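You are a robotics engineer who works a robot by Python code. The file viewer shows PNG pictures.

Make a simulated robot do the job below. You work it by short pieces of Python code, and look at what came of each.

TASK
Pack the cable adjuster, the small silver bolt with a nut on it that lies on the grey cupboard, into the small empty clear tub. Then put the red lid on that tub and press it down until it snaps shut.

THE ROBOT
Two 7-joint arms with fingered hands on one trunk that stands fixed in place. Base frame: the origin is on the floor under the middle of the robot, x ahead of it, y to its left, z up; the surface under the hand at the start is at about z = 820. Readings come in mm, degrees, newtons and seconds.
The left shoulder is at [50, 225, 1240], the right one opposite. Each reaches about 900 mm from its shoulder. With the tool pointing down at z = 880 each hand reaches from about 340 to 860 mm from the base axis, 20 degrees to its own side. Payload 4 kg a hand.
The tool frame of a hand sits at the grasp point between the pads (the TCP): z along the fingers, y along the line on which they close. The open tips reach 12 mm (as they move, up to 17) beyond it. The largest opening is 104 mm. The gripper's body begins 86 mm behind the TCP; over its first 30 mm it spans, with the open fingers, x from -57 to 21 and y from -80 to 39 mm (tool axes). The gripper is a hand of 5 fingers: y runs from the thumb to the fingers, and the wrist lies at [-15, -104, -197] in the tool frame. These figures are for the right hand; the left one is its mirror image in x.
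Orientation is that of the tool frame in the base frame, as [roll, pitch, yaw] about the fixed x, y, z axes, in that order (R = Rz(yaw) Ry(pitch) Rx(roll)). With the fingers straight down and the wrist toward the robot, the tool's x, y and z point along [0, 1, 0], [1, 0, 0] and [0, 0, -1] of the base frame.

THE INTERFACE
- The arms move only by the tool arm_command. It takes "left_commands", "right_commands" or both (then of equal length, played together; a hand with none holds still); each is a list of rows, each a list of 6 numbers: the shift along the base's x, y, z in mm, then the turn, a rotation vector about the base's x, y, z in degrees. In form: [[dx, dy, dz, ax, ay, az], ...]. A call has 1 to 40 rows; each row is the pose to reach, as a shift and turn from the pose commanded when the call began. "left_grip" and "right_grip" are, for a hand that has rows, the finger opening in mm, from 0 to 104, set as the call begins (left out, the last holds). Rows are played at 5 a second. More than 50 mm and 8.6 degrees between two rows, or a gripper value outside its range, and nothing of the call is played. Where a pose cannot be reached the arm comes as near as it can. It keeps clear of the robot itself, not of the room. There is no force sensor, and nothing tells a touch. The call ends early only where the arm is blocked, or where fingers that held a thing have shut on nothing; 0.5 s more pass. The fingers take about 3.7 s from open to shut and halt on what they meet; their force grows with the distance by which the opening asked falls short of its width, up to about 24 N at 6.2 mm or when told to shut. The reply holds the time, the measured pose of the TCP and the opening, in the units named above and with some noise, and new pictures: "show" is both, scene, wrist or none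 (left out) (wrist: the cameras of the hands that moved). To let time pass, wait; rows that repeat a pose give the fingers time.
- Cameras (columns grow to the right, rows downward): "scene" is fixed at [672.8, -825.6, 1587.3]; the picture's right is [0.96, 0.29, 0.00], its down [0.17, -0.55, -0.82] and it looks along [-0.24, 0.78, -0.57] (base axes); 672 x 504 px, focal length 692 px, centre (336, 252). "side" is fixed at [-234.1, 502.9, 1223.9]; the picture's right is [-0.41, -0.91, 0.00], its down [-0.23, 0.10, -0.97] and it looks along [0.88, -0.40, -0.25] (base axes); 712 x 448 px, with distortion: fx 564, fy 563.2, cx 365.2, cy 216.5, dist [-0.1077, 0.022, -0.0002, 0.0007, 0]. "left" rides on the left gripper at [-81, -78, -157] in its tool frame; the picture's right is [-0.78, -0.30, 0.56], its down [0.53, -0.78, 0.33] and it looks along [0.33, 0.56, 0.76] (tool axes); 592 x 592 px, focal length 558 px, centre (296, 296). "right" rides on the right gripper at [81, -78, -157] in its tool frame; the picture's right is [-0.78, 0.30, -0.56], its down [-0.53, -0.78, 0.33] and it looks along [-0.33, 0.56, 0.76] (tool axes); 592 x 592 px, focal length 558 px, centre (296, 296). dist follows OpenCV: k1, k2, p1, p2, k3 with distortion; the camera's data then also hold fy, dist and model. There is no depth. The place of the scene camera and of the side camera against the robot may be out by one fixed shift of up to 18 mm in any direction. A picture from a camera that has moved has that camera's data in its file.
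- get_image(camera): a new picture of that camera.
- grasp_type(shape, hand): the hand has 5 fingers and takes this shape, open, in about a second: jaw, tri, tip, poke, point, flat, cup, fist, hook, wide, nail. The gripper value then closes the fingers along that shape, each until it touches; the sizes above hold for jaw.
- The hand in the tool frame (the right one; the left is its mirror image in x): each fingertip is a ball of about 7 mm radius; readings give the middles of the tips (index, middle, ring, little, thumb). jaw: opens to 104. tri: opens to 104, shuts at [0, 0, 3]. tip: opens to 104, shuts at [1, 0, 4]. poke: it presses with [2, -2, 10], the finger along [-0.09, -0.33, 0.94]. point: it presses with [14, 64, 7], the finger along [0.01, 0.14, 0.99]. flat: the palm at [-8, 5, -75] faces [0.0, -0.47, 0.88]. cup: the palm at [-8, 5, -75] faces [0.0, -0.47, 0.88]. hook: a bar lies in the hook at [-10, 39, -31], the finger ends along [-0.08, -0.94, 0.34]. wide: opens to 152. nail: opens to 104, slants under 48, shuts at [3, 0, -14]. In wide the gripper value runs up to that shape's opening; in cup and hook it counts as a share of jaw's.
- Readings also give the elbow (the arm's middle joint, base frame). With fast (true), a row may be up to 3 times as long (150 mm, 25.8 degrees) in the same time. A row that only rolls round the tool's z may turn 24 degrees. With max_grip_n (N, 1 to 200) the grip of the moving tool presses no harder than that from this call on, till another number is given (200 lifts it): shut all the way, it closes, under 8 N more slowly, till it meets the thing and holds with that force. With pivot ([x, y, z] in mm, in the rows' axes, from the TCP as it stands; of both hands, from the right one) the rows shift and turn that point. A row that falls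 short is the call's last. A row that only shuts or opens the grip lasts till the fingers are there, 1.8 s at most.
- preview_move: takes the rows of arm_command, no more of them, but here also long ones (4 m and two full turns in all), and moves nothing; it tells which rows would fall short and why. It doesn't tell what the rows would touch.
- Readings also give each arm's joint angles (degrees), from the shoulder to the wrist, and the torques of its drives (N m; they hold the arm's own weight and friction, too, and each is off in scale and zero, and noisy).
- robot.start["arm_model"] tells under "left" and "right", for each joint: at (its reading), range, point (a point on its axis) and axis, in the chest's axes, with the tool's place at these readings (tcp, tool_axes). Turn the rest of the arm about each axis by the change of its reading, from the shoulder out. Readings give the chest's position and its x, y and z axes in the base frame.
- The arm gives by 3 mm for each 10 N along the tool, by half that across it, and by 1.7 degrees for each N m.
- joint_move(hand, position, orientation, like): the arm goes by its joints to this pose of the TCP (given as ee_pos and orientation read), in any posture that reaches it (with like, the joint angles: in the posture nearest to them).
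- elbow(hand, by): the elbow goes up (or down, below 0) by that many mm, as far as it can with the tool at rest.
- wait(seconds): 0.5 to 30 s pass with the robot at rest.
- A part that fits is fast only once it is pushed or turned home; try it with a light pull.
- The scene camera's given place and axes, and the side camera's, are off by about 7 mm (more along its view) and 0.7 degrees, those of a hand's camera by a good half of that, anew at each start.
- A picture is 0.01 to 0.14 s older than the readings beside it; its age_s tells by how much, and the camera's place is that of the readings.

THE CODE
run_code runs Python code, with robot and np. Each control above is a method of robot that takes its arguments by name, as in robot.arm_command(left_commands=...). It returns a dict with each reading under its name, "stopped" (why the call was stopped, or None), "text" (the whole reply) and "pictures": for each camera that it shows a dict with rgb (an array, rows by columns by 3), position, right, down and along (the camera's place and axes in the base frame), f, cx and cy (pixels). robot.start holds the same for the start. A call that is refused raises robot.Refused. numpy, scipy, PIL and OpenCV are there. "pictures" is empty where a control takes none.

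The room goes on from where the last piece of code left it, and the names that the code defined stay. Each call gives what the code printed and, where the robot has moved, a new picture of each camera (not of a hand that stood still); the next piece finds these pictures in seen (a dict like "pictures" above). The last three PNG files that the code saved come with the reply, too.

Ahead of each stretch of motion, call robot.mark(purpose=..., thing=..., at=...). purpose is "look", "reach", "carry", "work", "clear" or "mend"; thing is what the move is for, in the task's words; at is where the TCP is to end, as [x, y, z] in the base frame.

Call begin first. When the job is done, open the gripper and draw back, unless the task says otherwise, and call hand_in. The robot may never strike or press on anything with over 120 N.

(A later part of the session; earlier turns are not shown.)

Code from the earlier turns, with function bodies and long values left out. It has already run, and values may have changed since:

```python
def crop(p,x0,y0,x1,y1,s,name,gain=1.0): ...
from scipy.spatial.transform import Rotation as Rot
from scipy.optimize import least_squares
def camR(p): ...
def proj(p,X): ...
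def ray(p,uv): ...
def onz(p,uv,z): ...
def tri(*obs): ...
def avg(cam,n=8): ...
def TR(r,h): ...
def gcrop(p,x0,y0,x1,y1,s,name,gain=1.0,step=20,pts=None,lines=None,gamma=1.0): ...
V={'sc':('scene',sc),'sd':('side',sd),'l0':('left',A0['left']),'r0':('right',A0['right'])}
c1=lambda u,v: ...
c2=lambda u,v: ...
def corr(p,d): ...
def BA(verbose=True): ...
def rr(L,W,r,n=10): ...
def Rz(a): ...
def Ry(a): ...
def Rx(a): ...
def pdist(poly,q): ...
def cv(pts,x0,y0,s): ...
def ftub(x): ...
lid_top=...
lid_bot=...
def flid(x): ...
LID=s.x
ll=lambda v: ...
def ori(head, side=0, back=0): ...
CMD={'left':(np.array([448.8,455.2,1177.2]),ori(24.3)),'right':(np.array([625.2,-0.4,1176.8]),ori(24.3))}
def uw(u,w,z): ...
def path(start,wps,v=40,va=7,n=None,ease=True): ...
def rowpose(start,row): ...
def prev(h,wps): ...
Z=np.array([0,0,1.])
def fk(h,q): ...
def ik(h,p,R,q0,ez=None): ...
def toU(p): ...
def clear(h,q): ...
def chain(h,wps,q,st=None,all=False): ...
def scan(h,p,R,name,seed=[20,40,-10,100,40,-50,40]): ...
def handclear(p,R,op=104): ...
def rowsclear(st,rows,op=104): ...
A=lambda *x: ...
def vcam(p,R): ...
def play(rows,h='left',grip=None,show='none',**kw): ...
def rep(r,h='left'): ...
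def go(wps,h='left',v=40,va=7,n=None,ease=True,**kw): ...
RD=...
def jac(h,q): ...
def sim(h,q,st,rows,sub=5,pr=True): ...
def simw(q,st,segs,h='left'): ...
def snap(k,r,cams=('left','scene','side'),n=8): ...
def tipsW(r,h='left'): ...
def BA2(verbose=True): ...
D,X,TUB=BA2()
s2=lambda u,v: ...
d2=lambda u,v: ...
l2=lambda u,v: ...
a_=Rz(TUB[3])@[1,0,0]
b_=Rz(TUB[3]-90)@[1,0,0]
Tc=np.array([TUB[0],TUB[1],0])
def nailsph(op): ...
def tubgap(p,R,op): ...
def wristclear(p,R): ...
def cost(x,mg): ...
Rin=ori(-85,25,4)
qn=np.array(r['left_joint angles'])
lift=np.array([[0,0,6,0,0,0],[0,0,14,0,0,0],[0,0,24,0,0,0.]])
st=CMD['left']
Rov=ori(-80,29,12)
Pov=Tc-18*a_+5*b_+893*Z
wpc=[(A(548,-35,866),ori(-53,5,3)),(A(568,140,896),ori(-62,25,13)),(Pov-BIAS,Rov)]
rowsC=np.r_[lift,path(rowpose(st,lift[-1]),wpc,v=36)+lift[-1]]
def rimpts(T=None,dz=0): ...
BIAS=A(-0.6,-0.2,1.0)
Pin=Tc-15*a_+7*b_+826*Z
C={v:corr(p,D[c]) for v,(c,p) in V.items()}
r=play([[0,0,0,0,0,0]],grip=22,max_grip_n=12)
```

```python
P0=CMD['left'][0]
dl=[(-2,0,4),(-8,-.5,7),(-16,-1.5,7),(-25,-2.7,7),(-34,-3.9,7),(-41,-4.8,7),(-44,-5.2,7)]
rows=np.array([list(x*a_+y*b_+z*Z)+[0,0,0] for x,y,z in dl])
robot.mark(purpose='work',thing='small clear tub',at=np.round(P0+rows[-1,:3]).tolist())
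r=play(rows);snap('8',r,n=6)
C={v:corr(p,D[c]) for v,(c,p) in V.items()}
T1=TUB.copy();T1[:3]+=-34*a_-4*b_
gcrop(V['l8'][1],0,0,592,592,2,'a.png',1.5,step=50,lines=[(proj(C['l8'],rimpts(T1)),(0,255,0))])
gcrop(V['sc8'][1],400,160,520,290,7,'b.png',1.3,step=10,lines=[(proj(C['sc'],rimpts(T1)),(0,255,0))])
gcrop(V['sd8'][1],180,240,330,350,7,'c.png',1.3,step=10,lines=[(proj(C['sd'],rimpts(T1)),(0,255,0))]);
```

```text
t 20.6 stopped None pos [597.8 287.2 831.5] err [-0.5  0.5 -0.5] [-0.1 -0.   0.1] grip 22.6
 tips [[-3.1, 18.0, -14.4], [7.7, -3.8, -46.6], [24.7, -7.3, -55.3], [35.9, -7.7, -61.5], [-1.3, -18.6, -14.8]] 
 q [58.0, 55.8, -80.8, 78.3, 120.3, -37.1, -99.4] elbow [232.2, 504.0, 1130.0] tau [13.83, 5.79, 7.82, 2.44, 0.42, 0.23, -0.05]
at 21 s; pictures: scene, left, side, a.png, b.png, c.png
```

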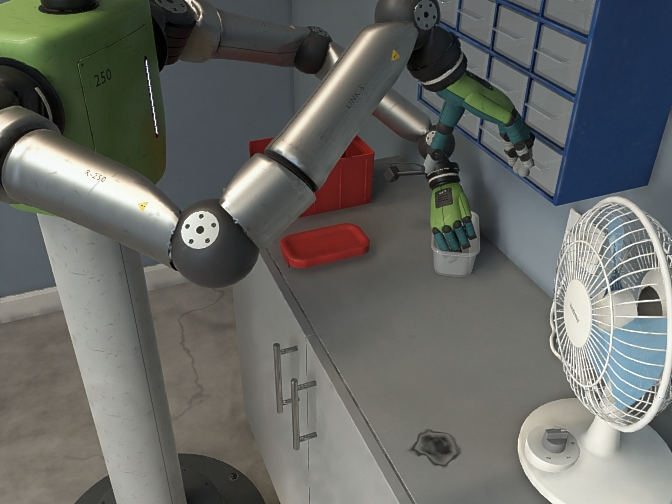

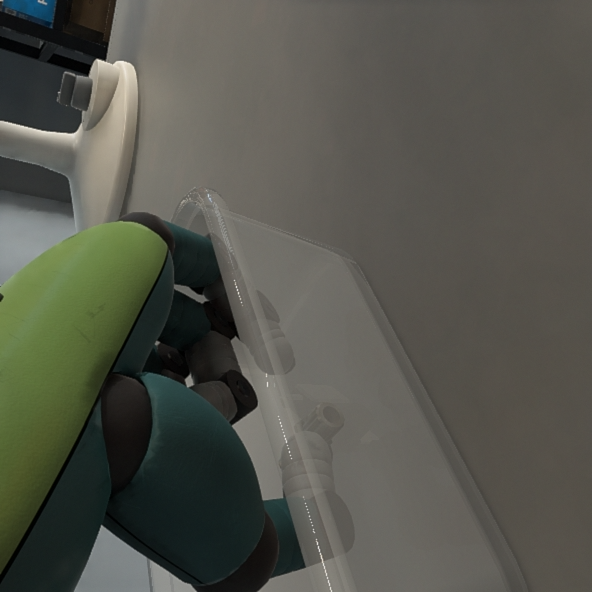

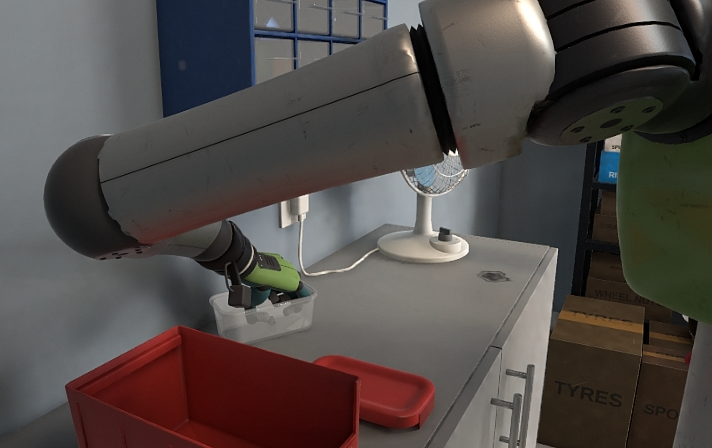

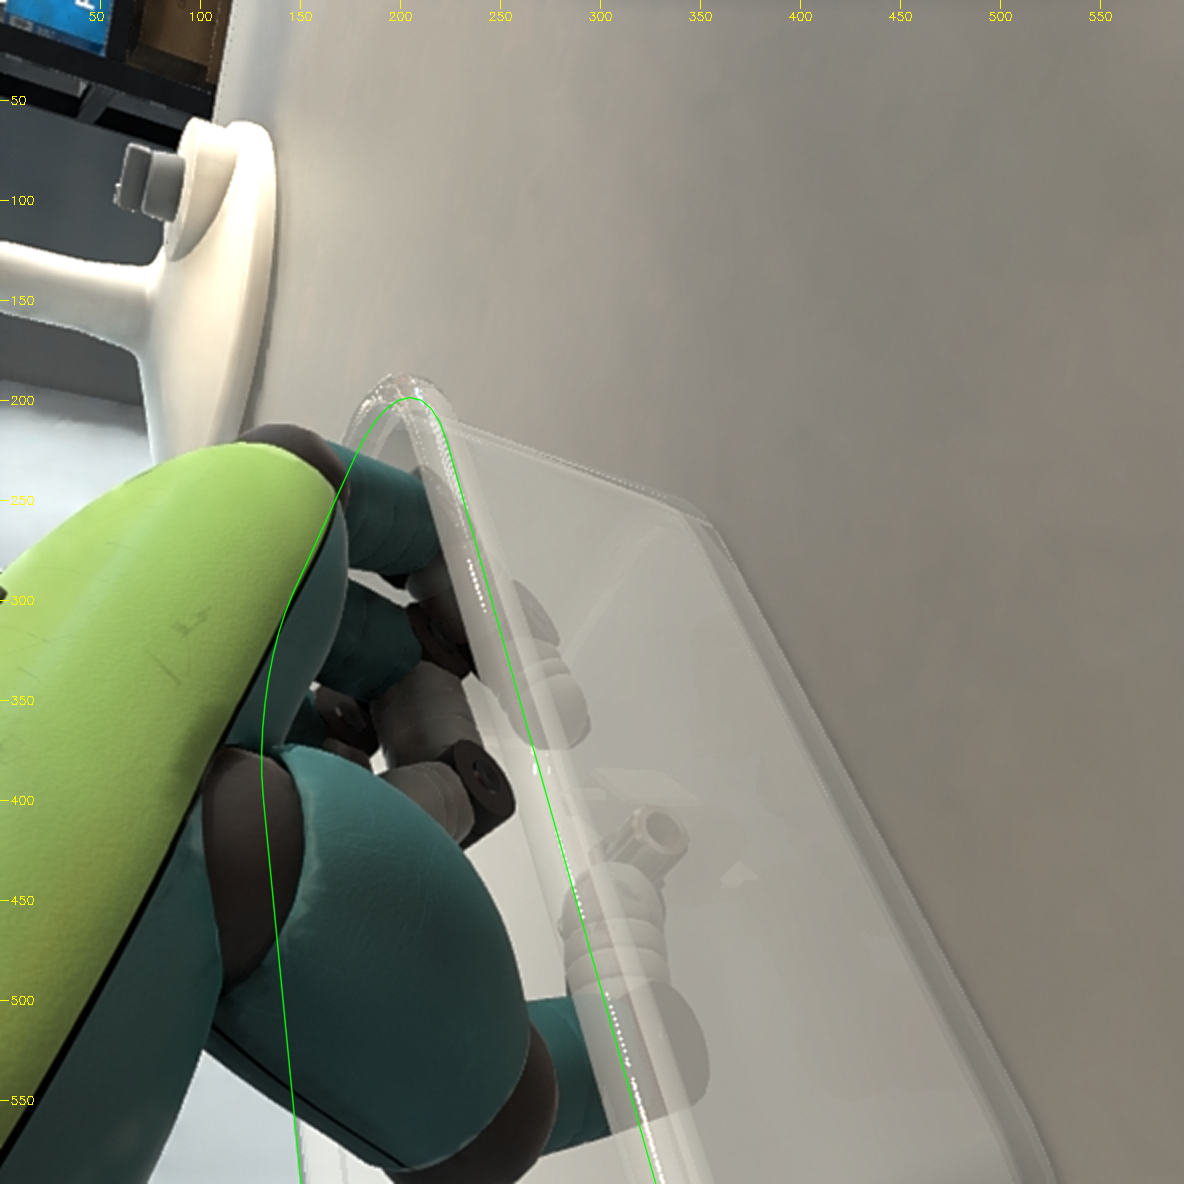

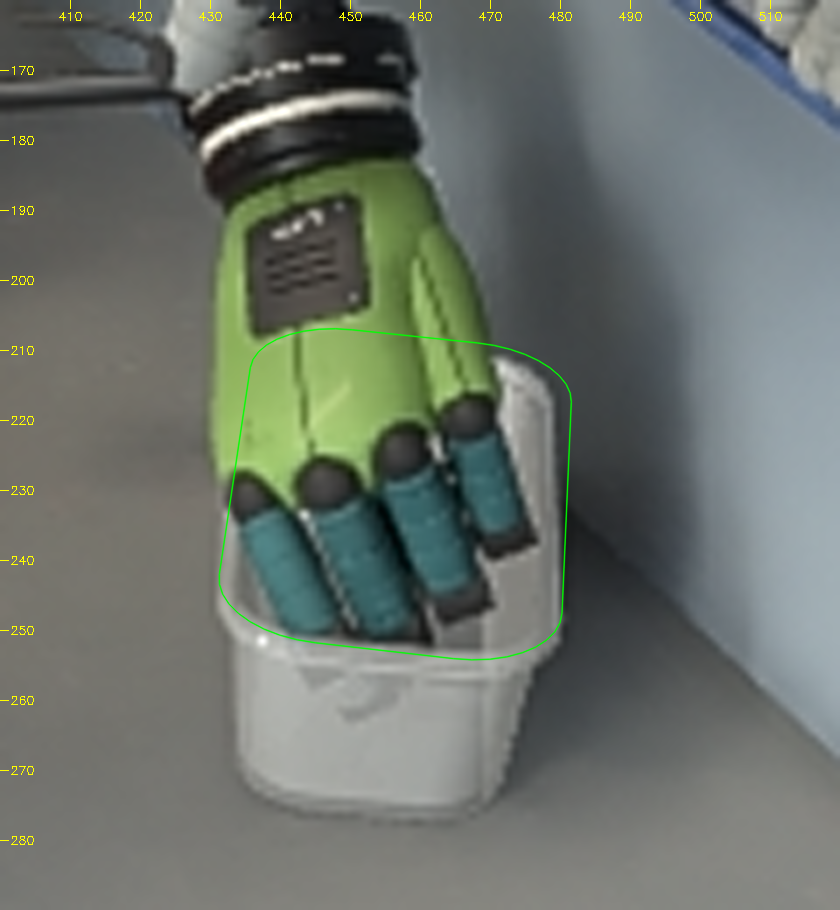

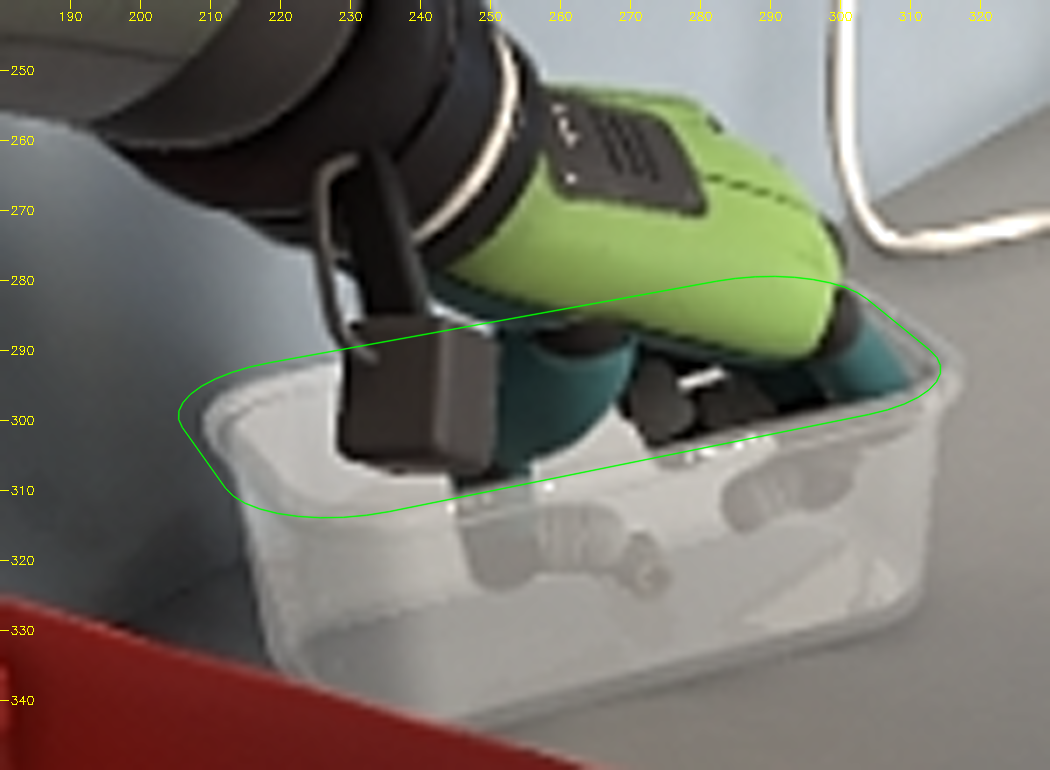

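```python
s=least_squares(flid,LID);LID=s.x;print('lid',LID,np.std(s.fun))
Lc=np.array([LID[0],LID[1],0]);la=Rz(LID[3])@[1,0,0]
TUB0=TUB.copy()
def fittub(top,low,T0):
    def f(x):
        T=T0.copy();T[0],T[1],T[3]=x;res=[]
        for dd,dz in((top,0),(low,-3.3)):
            for v,q in dd.items(): res+=list(pdist(proj(C[v],rimpts(T,dz)),q)/(0.6 if v[0]=='s' else 2))
        return res
    s=least_squares(f,T0[[0,1,3]]);T=T0.copy();T[0],T[1],T[3]=s.x;print(np.round(s.x,2).tolist(),s.fun);return T
TUB=fittub({'l8':cv([(345,440),(365,397),(400,373),(299,1130),(305,1180)],0,0,2),'sc':cv([(500,357),(540,372),(555,410),(559,550),(561,620),(218,595)],400,160,7),'sd':cv([(200,420),(225,387),(300,364),(880,294),(940,338),(963,375)],180,240,7)},
 {'sc':cv([(300,665),(400,675),(480,682)],400,160,7),'l8':cv([(465,450),(560,770),(685,1180)],0,0,2)},T1)
a_=Rz(TUB[3])@[1,0,0];b_=Rz(TUB[3]-90)@[1,0,0];Tc=np.array([TUB[0],TUB[1],0]);print('moved',np.linalg.norm(TUB[:2]-TUB0[:2]),toU(Tc))
hl=LID[3]-90;Rl_=ori(hl,13,1);P0=CMD['left'][0]
wpl=[(P0+7*a_+18*Z,ori(-84,25.5,6)),(P0+12*a_-2*b_+62*Z,ori(-79,27,12)),(A(530,290,902),ori(-69,23,10)),(A(430,265,895),ori(-57,16,4)),(Lc-8*la+872*Z,Rl_)]
qn=np.array(r['left_joint angles']);Rt_=ori(TUB[3]-90,13,1)
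simw(qn,CMD['left'],[('tolid',wpl),('down',[(Lc-28*la+836*Z,Rl_)]),('carry',[(Lc-15*la+865*Z,Rl_),(A(450,240,903),ori(-22,13,1)),(Tc-28*a_+903*Z,Rt_)]),('set',[(Tc-28*a_+873*Z,Rt_)])])
rowsL=path(CMD['left'],wpl,v=32);print(len(rowsL),rowsclear(CMD['left'],rowsL,22),[(round(rowpose(CMD['left'],x)[0][0]),round(tubgap(*rowpose(CMD['left'],x),19)[0].min(),1)) for x in rowsL])
pr=prev('left',[rowpose(CMD['left'],x) for x in rowsL]+[(Lc-28*la+850*Z,Rl_),(Lc-28*la+836*Z,Rl_),(Lc-15*la+865*Z,Rl_),(A(450,240,903),ori(-22,13,1)),(Tc-28*a_+903*Z,Rt_)])
```

```text
lid [344.6 241.9 829.1  39.5 167.1  96.9  28.2  16.4   0. ] 0.23652624326209779
[589.71, 305.04, 96.41] [ 0.6  1.3  0.6 -0.6 -0.8  0.1  0.3 -2.9 -1.3 -0.4  0.2  1.4 -0.4 -1.2
 -1.  -0.6  0.4  0.3 -0.1 -0.  -0.9 -1.7 -1.9]
moved 40.02600641901998 [ 650.8 -131.2    0. ]
    tolid [ 51.  82. -93. 140.  22. -38.  30.] [ 103.  569. 1196.] {'cab': (55, 'wrist'), 'wall': (49, 'wrist')}
    down [ 45.  78. -94. 137.   9. -38.  38.] [ 115.  563. 1172.] {'bin': (37, 'flange')}
    carry [ 64.  50. -79. 101.  32. -75.  60.] [ 268.  479. 1135.] {'cab': (28, 'wrist'), 'hand': (29, 'fore'), 'bin': (44, 'flange')}
    set [ 61.  49. -80.  99.  29. -72.  62.] [ 267.  475. 1124.] {'cab': (40, 'fore'), 'hand': (50, 'fore')}
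14 {'cab': (55, 'wrist'), 'hand': (88, 'wrist'), 'bin': (62, 'palm2'), 'wall': (49, 'wrist'), 'top': (9, 'tip')} [(598, np.float64(8.6)), (597, np.float64(15.0)), (596, np.float64(31.8)), (583, np.float64(25.2)), (551, np.float64(20.9)), (521, np.float64(22.5)), (495, np.float64(22.8)), (468, np.float64(22.2)), (442, np.float64(21.0)), (416, np.float64(18.7)), (391, np.float64(14.3)), (366, np.float64(7.9)), (347, np.float64(2.0)), (338, np.float64(-0.9))]
every row is in reach
left fingertips at the last pose, as now bent (base frame): [[611.0, 273.0, 917.0], [589.0, 274.0, 951.0], [584.0, 288.0, 963.0], [582.0, 298.0, 972.0], [575.0, 270.0, 918.0]]
at 21 s; pictures: scene, side
```

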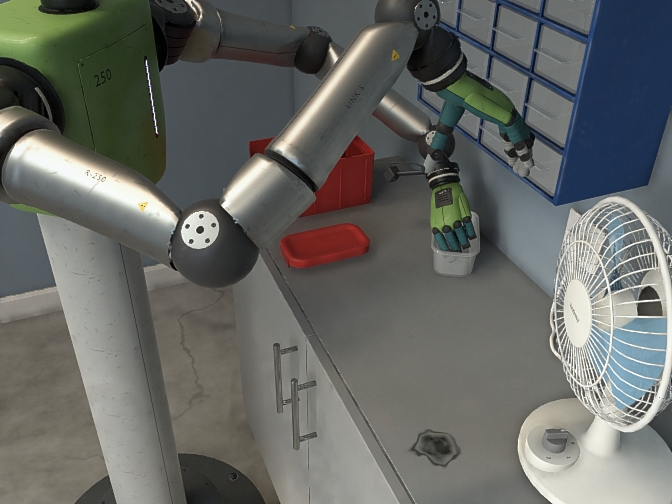

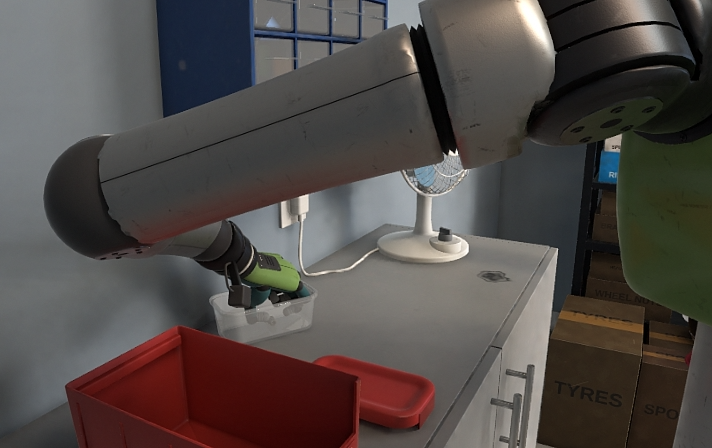

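```python
st=CMD['left'];P0=st[0]
def rows_of(st,poses): return np.array([list(p-st[0])+list(Rot.from_matrix(R@st[1].T).as_rotvec(degrees=True)) for p,R in poses])
ex=[(P0+3*a_+6*Z,ori(-85,25,4.5)),(P0+7*a_+20*Z,ori(-84,25.5,6)),(P0+10*a_+41*Z,ori(-82,26.5,9)),(P0+12*a_-3*b_+60*Z,ori(-79,27,12)),(A(578,297,900),ori(-76,26,12)),(A(550,293,903),ori(-72,24,11)),(A(522,288,903),ori(-68,22,10)),(A(508,285,903),ori(-66,21,9))]
rowsE=rows_of(st,ex);print([round(tubgap(p,R,19)[0].min(),1) for p,R in ex],rowsclear(st,rowsE,22))
robot.mark(purpose='clear',thing='small clear tub',at=ex[-1][0].tolist())
r=play(rowsE)
robot.mark(purpose='reach',thing='red lid',at=np.round(Lc-28*la+836*Z).tolist())
r=robot.grasp_type(shape='wide',hand='left');rep(r);snap('9',r)
r=go([(A(425,263,893),ori(-57,16,4)),(Lc-16*la+866*Z,Rl_)],v=34,grip=118);snap('10',r)
C={v:corr(p,D[c]) for v,(c,p) in V.items()}
def lidpts(L=None,top=True):
    L=LID if L is None else L
    return (rr(*L[4:7])+[0,0,L[7] if top else 0])@(Rz(L[3])@Ry(L[8])).T+L[:3]
gcrop(V['l9'][1],0,0,592,592,2,'a.png',1.5,step=50,lines=[(proj(C['l9'],rimpts()),(0,255,0))])
gcrop(V['l10'][1],0,0,592,592,2,'b.png',1.5,step=50,lines=[(proj(C['l10'],lidpts(top=t)),(0,255,0)) for t in(0,1)]);
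```

```text
[np.float64(7.9), np.float64(13.2), np.float64(21.3), np.float64(30.8), np.float64(23.4), np.float64(22.4), np.float64(23.3), np.float64(24.1)] {'cab': (56, 'wrist'), 'hand': (88, 'wrist'), 'bin': (71, 'cam'), 'wall': (49, 'wrist'), 'top': (7, 'thumb')}
t 22.8 stopped None pos [508.3 284.  904.1] err [ 0.3 -1.   1.1] [-0.3 -0.2 -0.2] grip 22.6
 tips [[-3.1, 18.0, -14.4], [7.7, -3.8, -46.6], [24.7, -7.3, -55.3], [35.9, -7.7, -61.5], [-1.3, -18.6, -14.8]] 
 q [64.6, 74.9, -89.3, 109.3, 96.8, -21.9, -54.7] elbow [150.7, 556.8, 1193.4] tau [9.81, 5.25, 7.83, 1.97, 0.16, 0.73, -0.04]
t 23.7 stopped None pos [508.2 284.  904. ] err [ 0.2 -1.   1. ] [-0.3 -0.2 -0.3] grip 148.8
 tips [[-6.4, 80.4, -13.8], [11.6, 81.5, -11.2], [28.6, 79.7, -13.8], [46.8, 68.2, -28.1], [0.7, -81.5, -12.8]] 
 q [64.6, 74.9, -89.2, 109.2, 97.0, -21.9, -54.9] elbow [150.7, 556.8, 1193.4] tau [10.35, 5.1, 7.87, 2.54, 0.21, 0.93, -0.01]
t 25.7 stopped None pos [333.  231.6 867.1] err [ 0.8 -0.2  1.1] [-0.2 -0.2  0.2] grip 119.2
 tips [[-5.4, 64.6, -0.9], [11.2, 66.0, -0.1], [28.0, 65.5, -4.6], [41.9, 62.5, -23.5], [0.4, -66.1, -1.9]] 
 q [45.4, 81.3, -88.6, 139.8, 18.4, -38.2, 31.6] elbow [101.3, 567.9, 1189.5] tau [6.06, 7.08, 5.13, 4.42, -0.42, 0.51, -0.01]
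at 26 s; pictures: scene, left, side, a.png, b.png
```

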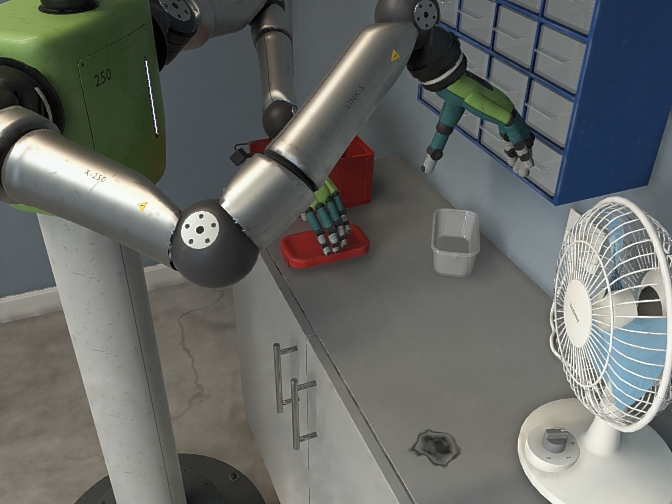

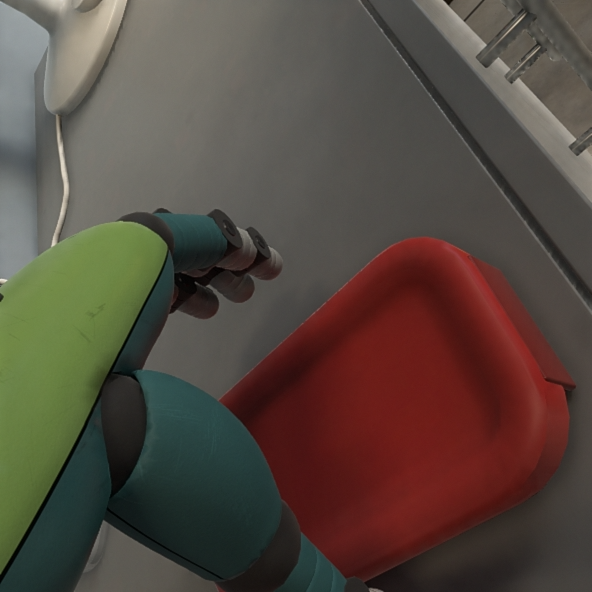

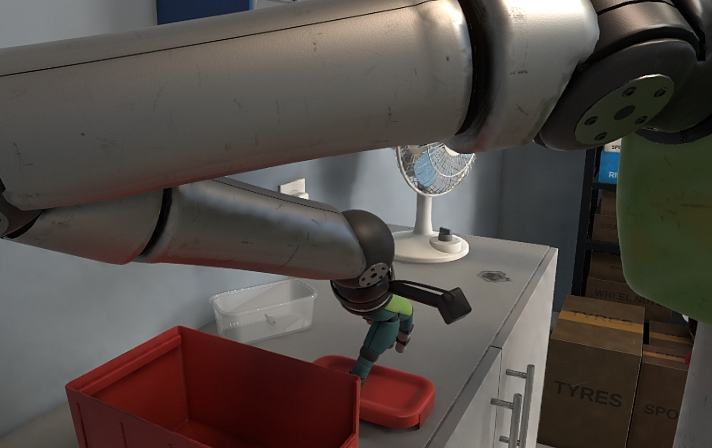

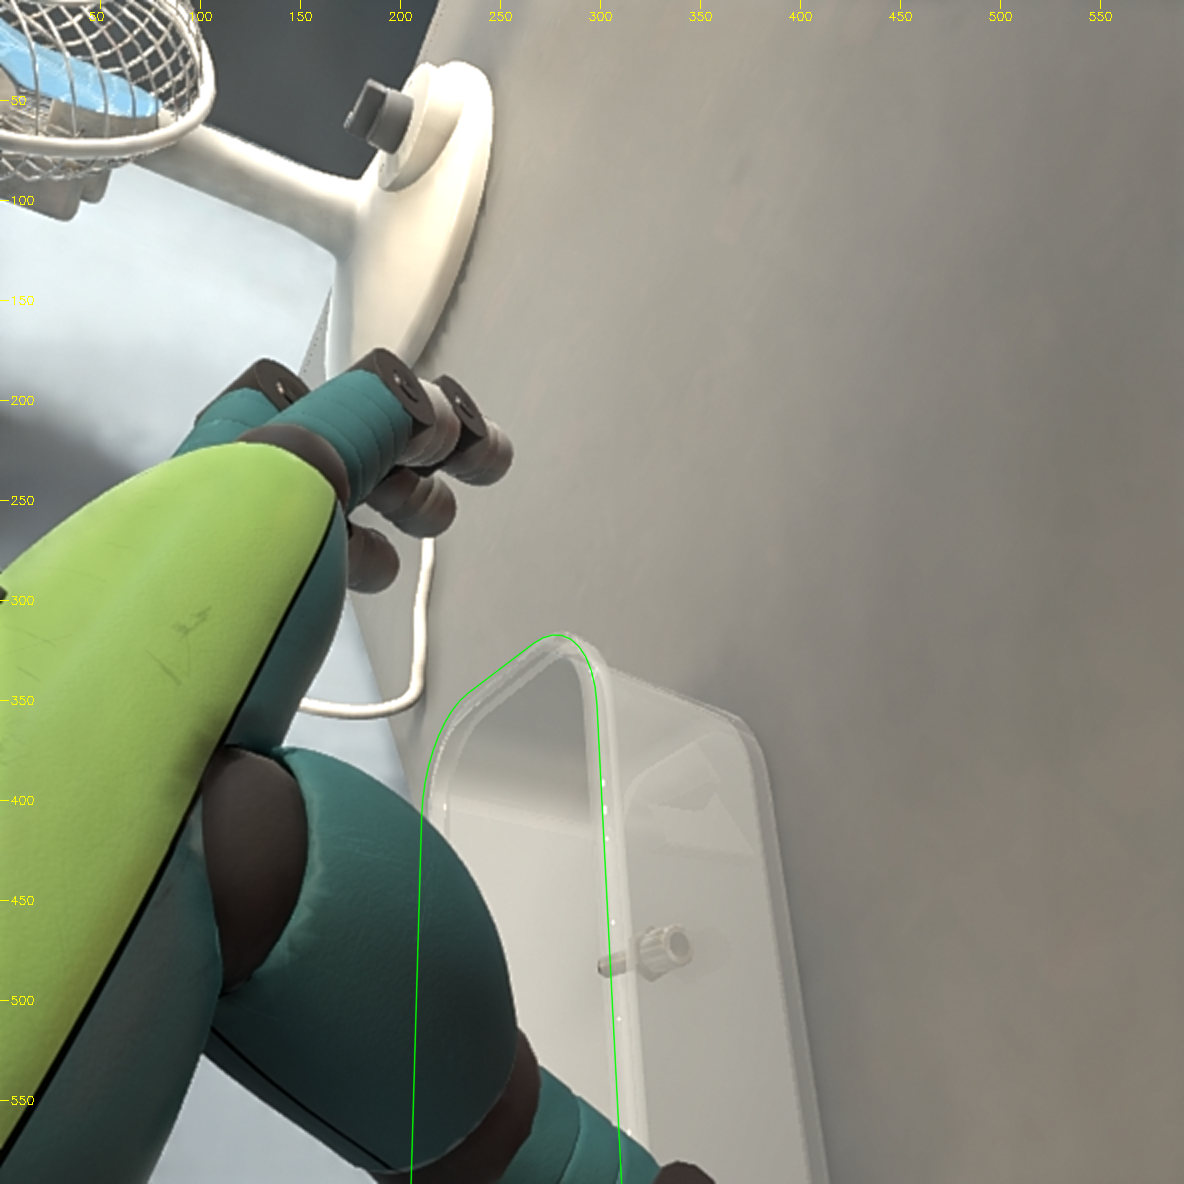

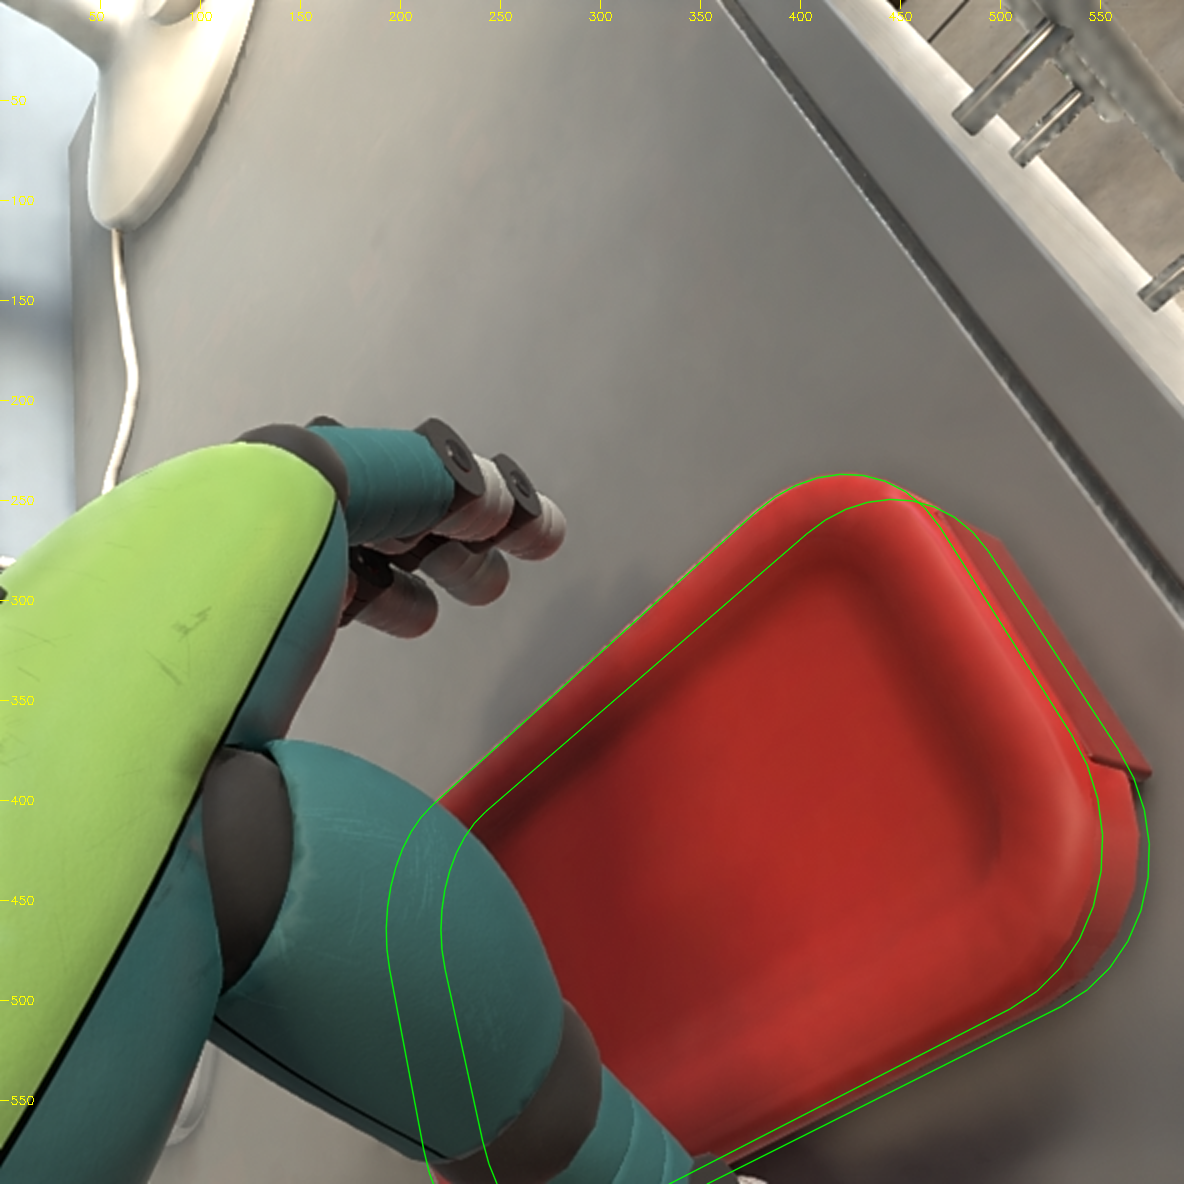

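```python
lid_top['l10']=cv([(450,795),(600,655),(750,517),(800,483),(845,474),(890,483)],0,0,2)
lid_bot['l10']=cv([(1137,820),(1138,870),(1122,930),(1090,970),(1000,1025),(870,1090),(750,1152)],0,0,2)
s=least_squares(flid,LID);LID=s.x;print('lid',LID,np.std(s.fun))
Lc=np.array([LID[0],LID[1],0]);la=Rz(LID[3])@[1,0,0];Rl_=ori(LID[3]-90,12,0.5)
BIAS=A(0.6,-0.1,1.1)
Pg=Lc-28*la+(LID[2]+6.5)*Z
r=go([(Pg-BIAS,Rl_)],n=5);snap('11',r,n=4)
r=play([[0,0,0,0,0,0]],grip=80,max_grip_n=12);snap('12',r)
C={v:corr(p,D[c]) for v,(c,p) in V.items()}
print(tipsW(r))
gcrop(V['l12'][1],0,0,592,592,2,'a.png',1.5,step=50,lines=[(proj(C['l12'],lidpts(top=t)),(0,255,0)) for t in(0,1)])
gcrop(V['sc12'][1],265,200,385,280,9,'b.png',1.5,step=10,lines=[(proj(C['sc'],lidpts(top=t)),(0,255,0)) for t in(1,)]);
```

```text
lid [345.4 241.7 828.9  39.8 166.8  95.4  27.3  16.2   0.2] 0.5067545982119661
t 27.1 stopped None pos [325.2 224.  836. ] err [1.9 0.2 1.7] [ 0.2  0.1 -0.2] grip 119.6
 tips [[-6.2, 65.9, -0.9], [11.2, 66.0, -0.1], [28.0, 65.5, -4.6], [42.6, 62.1, -23.3], [0.5, -65.4, -3.4]] 
 q [45.9, 77.5, -94.5, 137.0, 11.5, -38.6, 36.7] elbow [113.6, 561.9, 1172.0] tau [6.2, 7.38, 4.77, 4.57, -0.45, 0.47, 0.04]
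t 28.5 stopped None pos [325.  223.9 836.1] err [1.7 0.1 1.8] [ 0.2  0.1 -0.2] grip 91.1
 tips [[-6.3, 53.3, 3.6], [11.1, 51.5, 3.7], [28.3, 51.9, -0.2], [42.1, 45.1, -13.3], [-0.4, -57.6, 1.8]] 
 q [45.9, 77.5, -94.5, 137.0, 11.5, -38.6, 36.7] elbow [116.6, 562.1, 1173.4] tau [5.99, 6.79, 4.73, 4.34, -0.46, 0.45, 0.0]
[[354.8 179.3 831.5]
 [366.8 191.6 835.1]
 [379.3 201.5 842.4]
 [383.3 213.7 858.1]
 [288.3 268.3 834. ]]
at 29 s; pictures: scene, left, side, a.png, b.png
```

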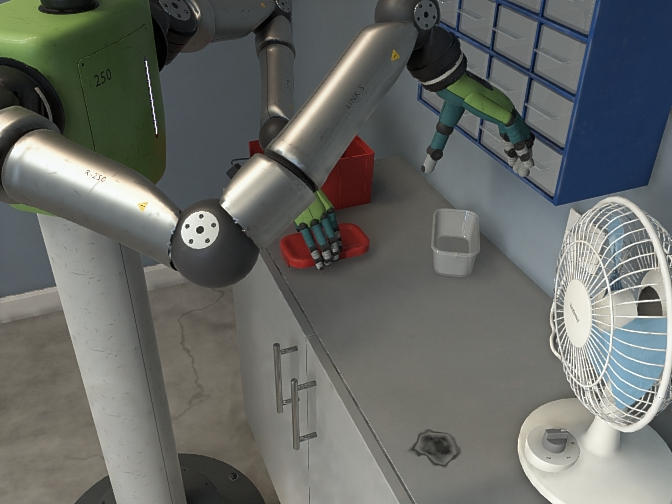

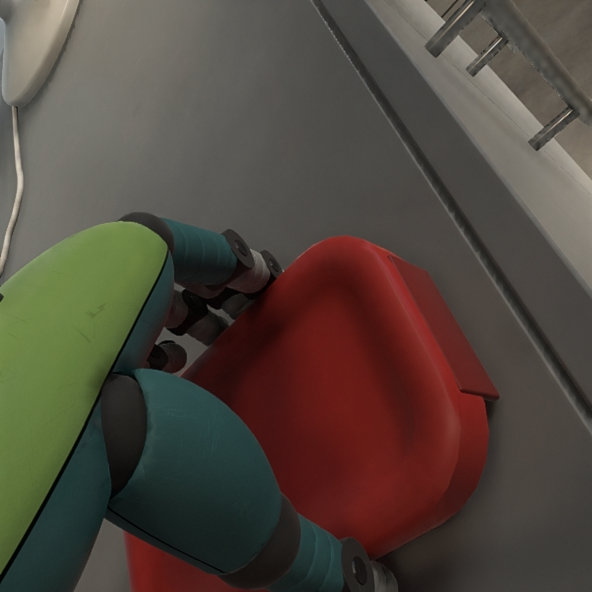

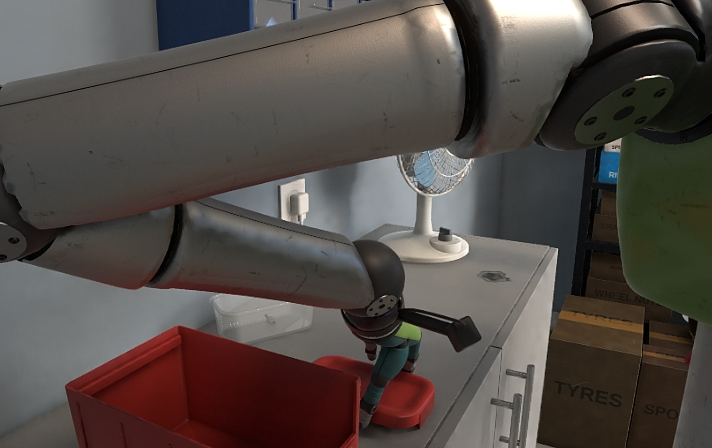

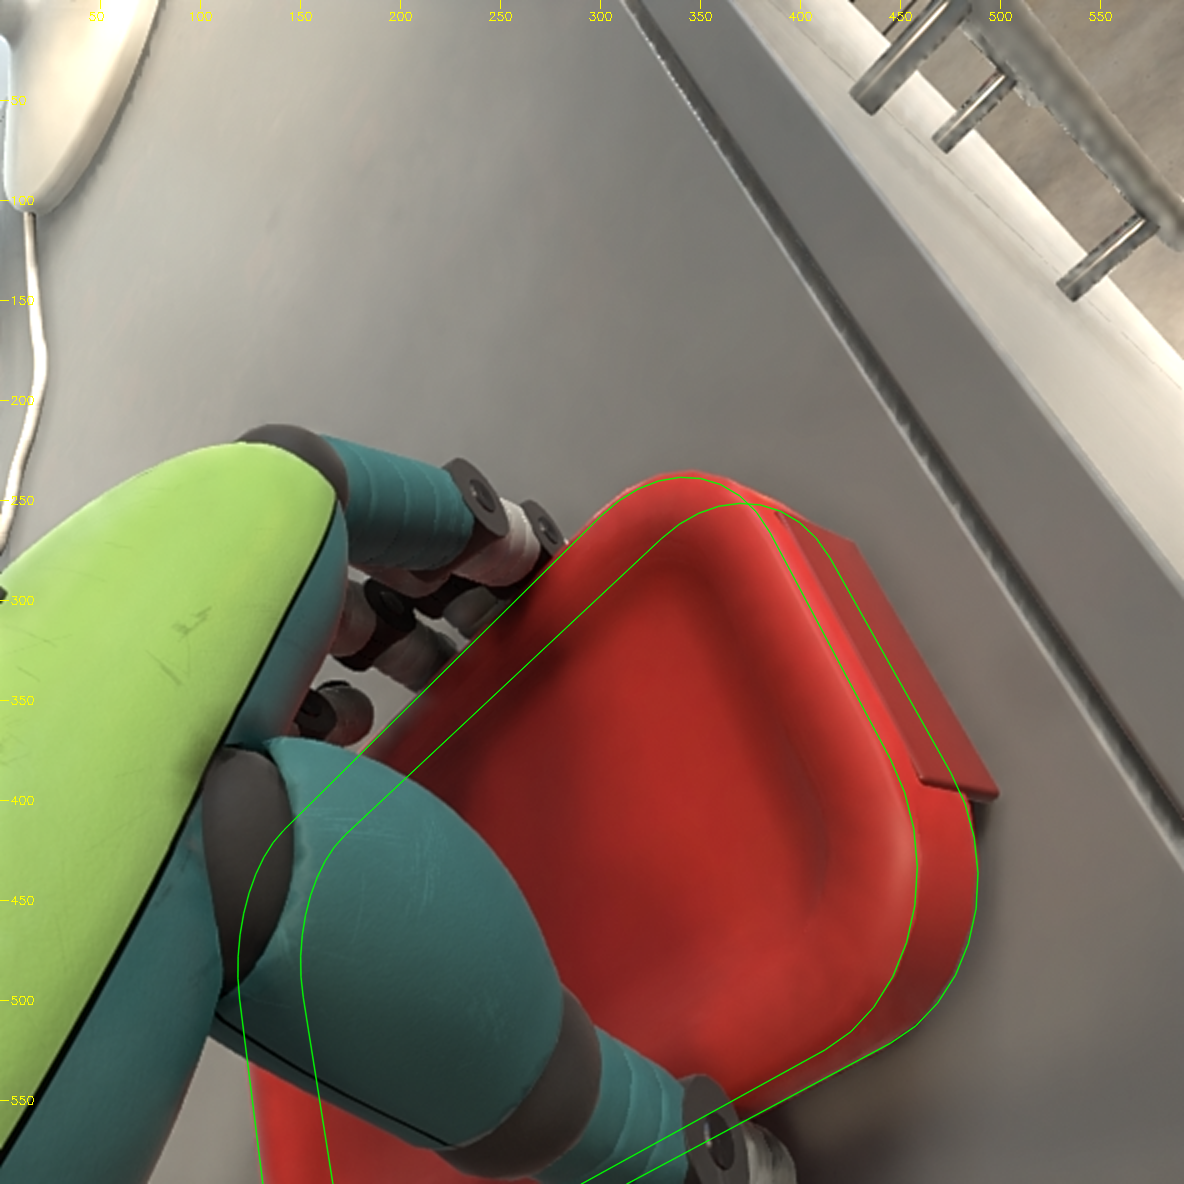

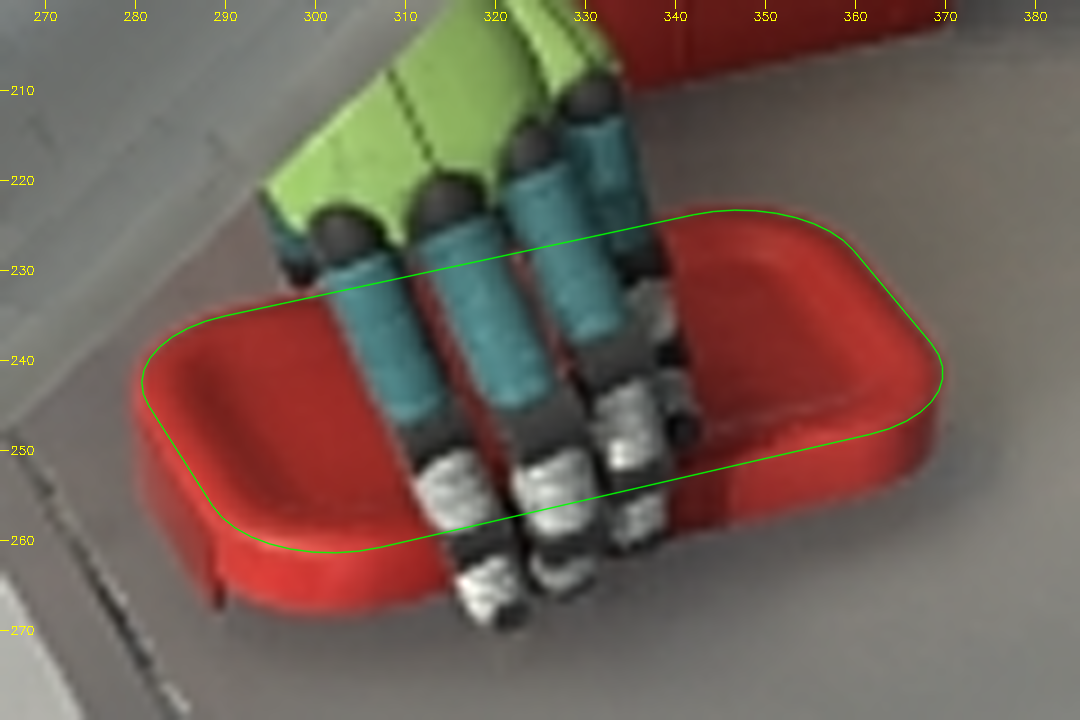

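```python
t12,R12=TR(RD['12'],'left')
robot.mark(purpose='carry',thing='red lid',at=np.round(Tc-27*a_+874*Z).tolist())
P0=CMD['left'][0]
r=go([(P0+3*la+12*Z,Rl_),(P0+A(45,14,42),ori(-41,12,0.5))],n=5);snap('13',r)
C={v:corr(p,D[c]) for v,(c,p) in V.items()}
t,R=TR(r,'left');mv=lambda P:(P-t12)@R12@R.T+t
gcrop(V['l13'][1],0,0,592,592,2,'a.png',1.5,step=50,lines=[(proj(C['l13'],mv(lidpts(top=k))),(0,255,0)) for k in(0,1)])
gcrop(V['sc12'][1],420,200,490,285,12,'b.png',1.3,step=10,lines=[(proj(C['sc'],rimpts()),(0,255,0))])
gcrop(V['sd10'][1],200,270,325,345,10,'c.png',1.3,step=10,lines=[(proj(C['sd'],rimpts()),(0,255,0))]);
```

```text
t 29.9 stopped None pos [369.  237.  877.2] err [ 0.7 -0.8  0.9] [ 0.  -0.1 -0. ] grip 90.7
 tips [[-6.3, 53.3, 3.6], [11.1, 51.5, 3.7], [27.5, 51.8, -0.9], [42.1, 45.1, -13.3], [0.1, -57.6, 2.2]] 
 q [51.8, 77.5, -89.0, 137.6, 22.5, -45.8, 38.5] elbow [125.0, 562.9, 1180.7] tau [6.35, 6.12, 6.44, 4.41, -0.76, 0.4, 0.09]
at 30 s; pictures: scene, left, side, a.png, b.png, c.png
```

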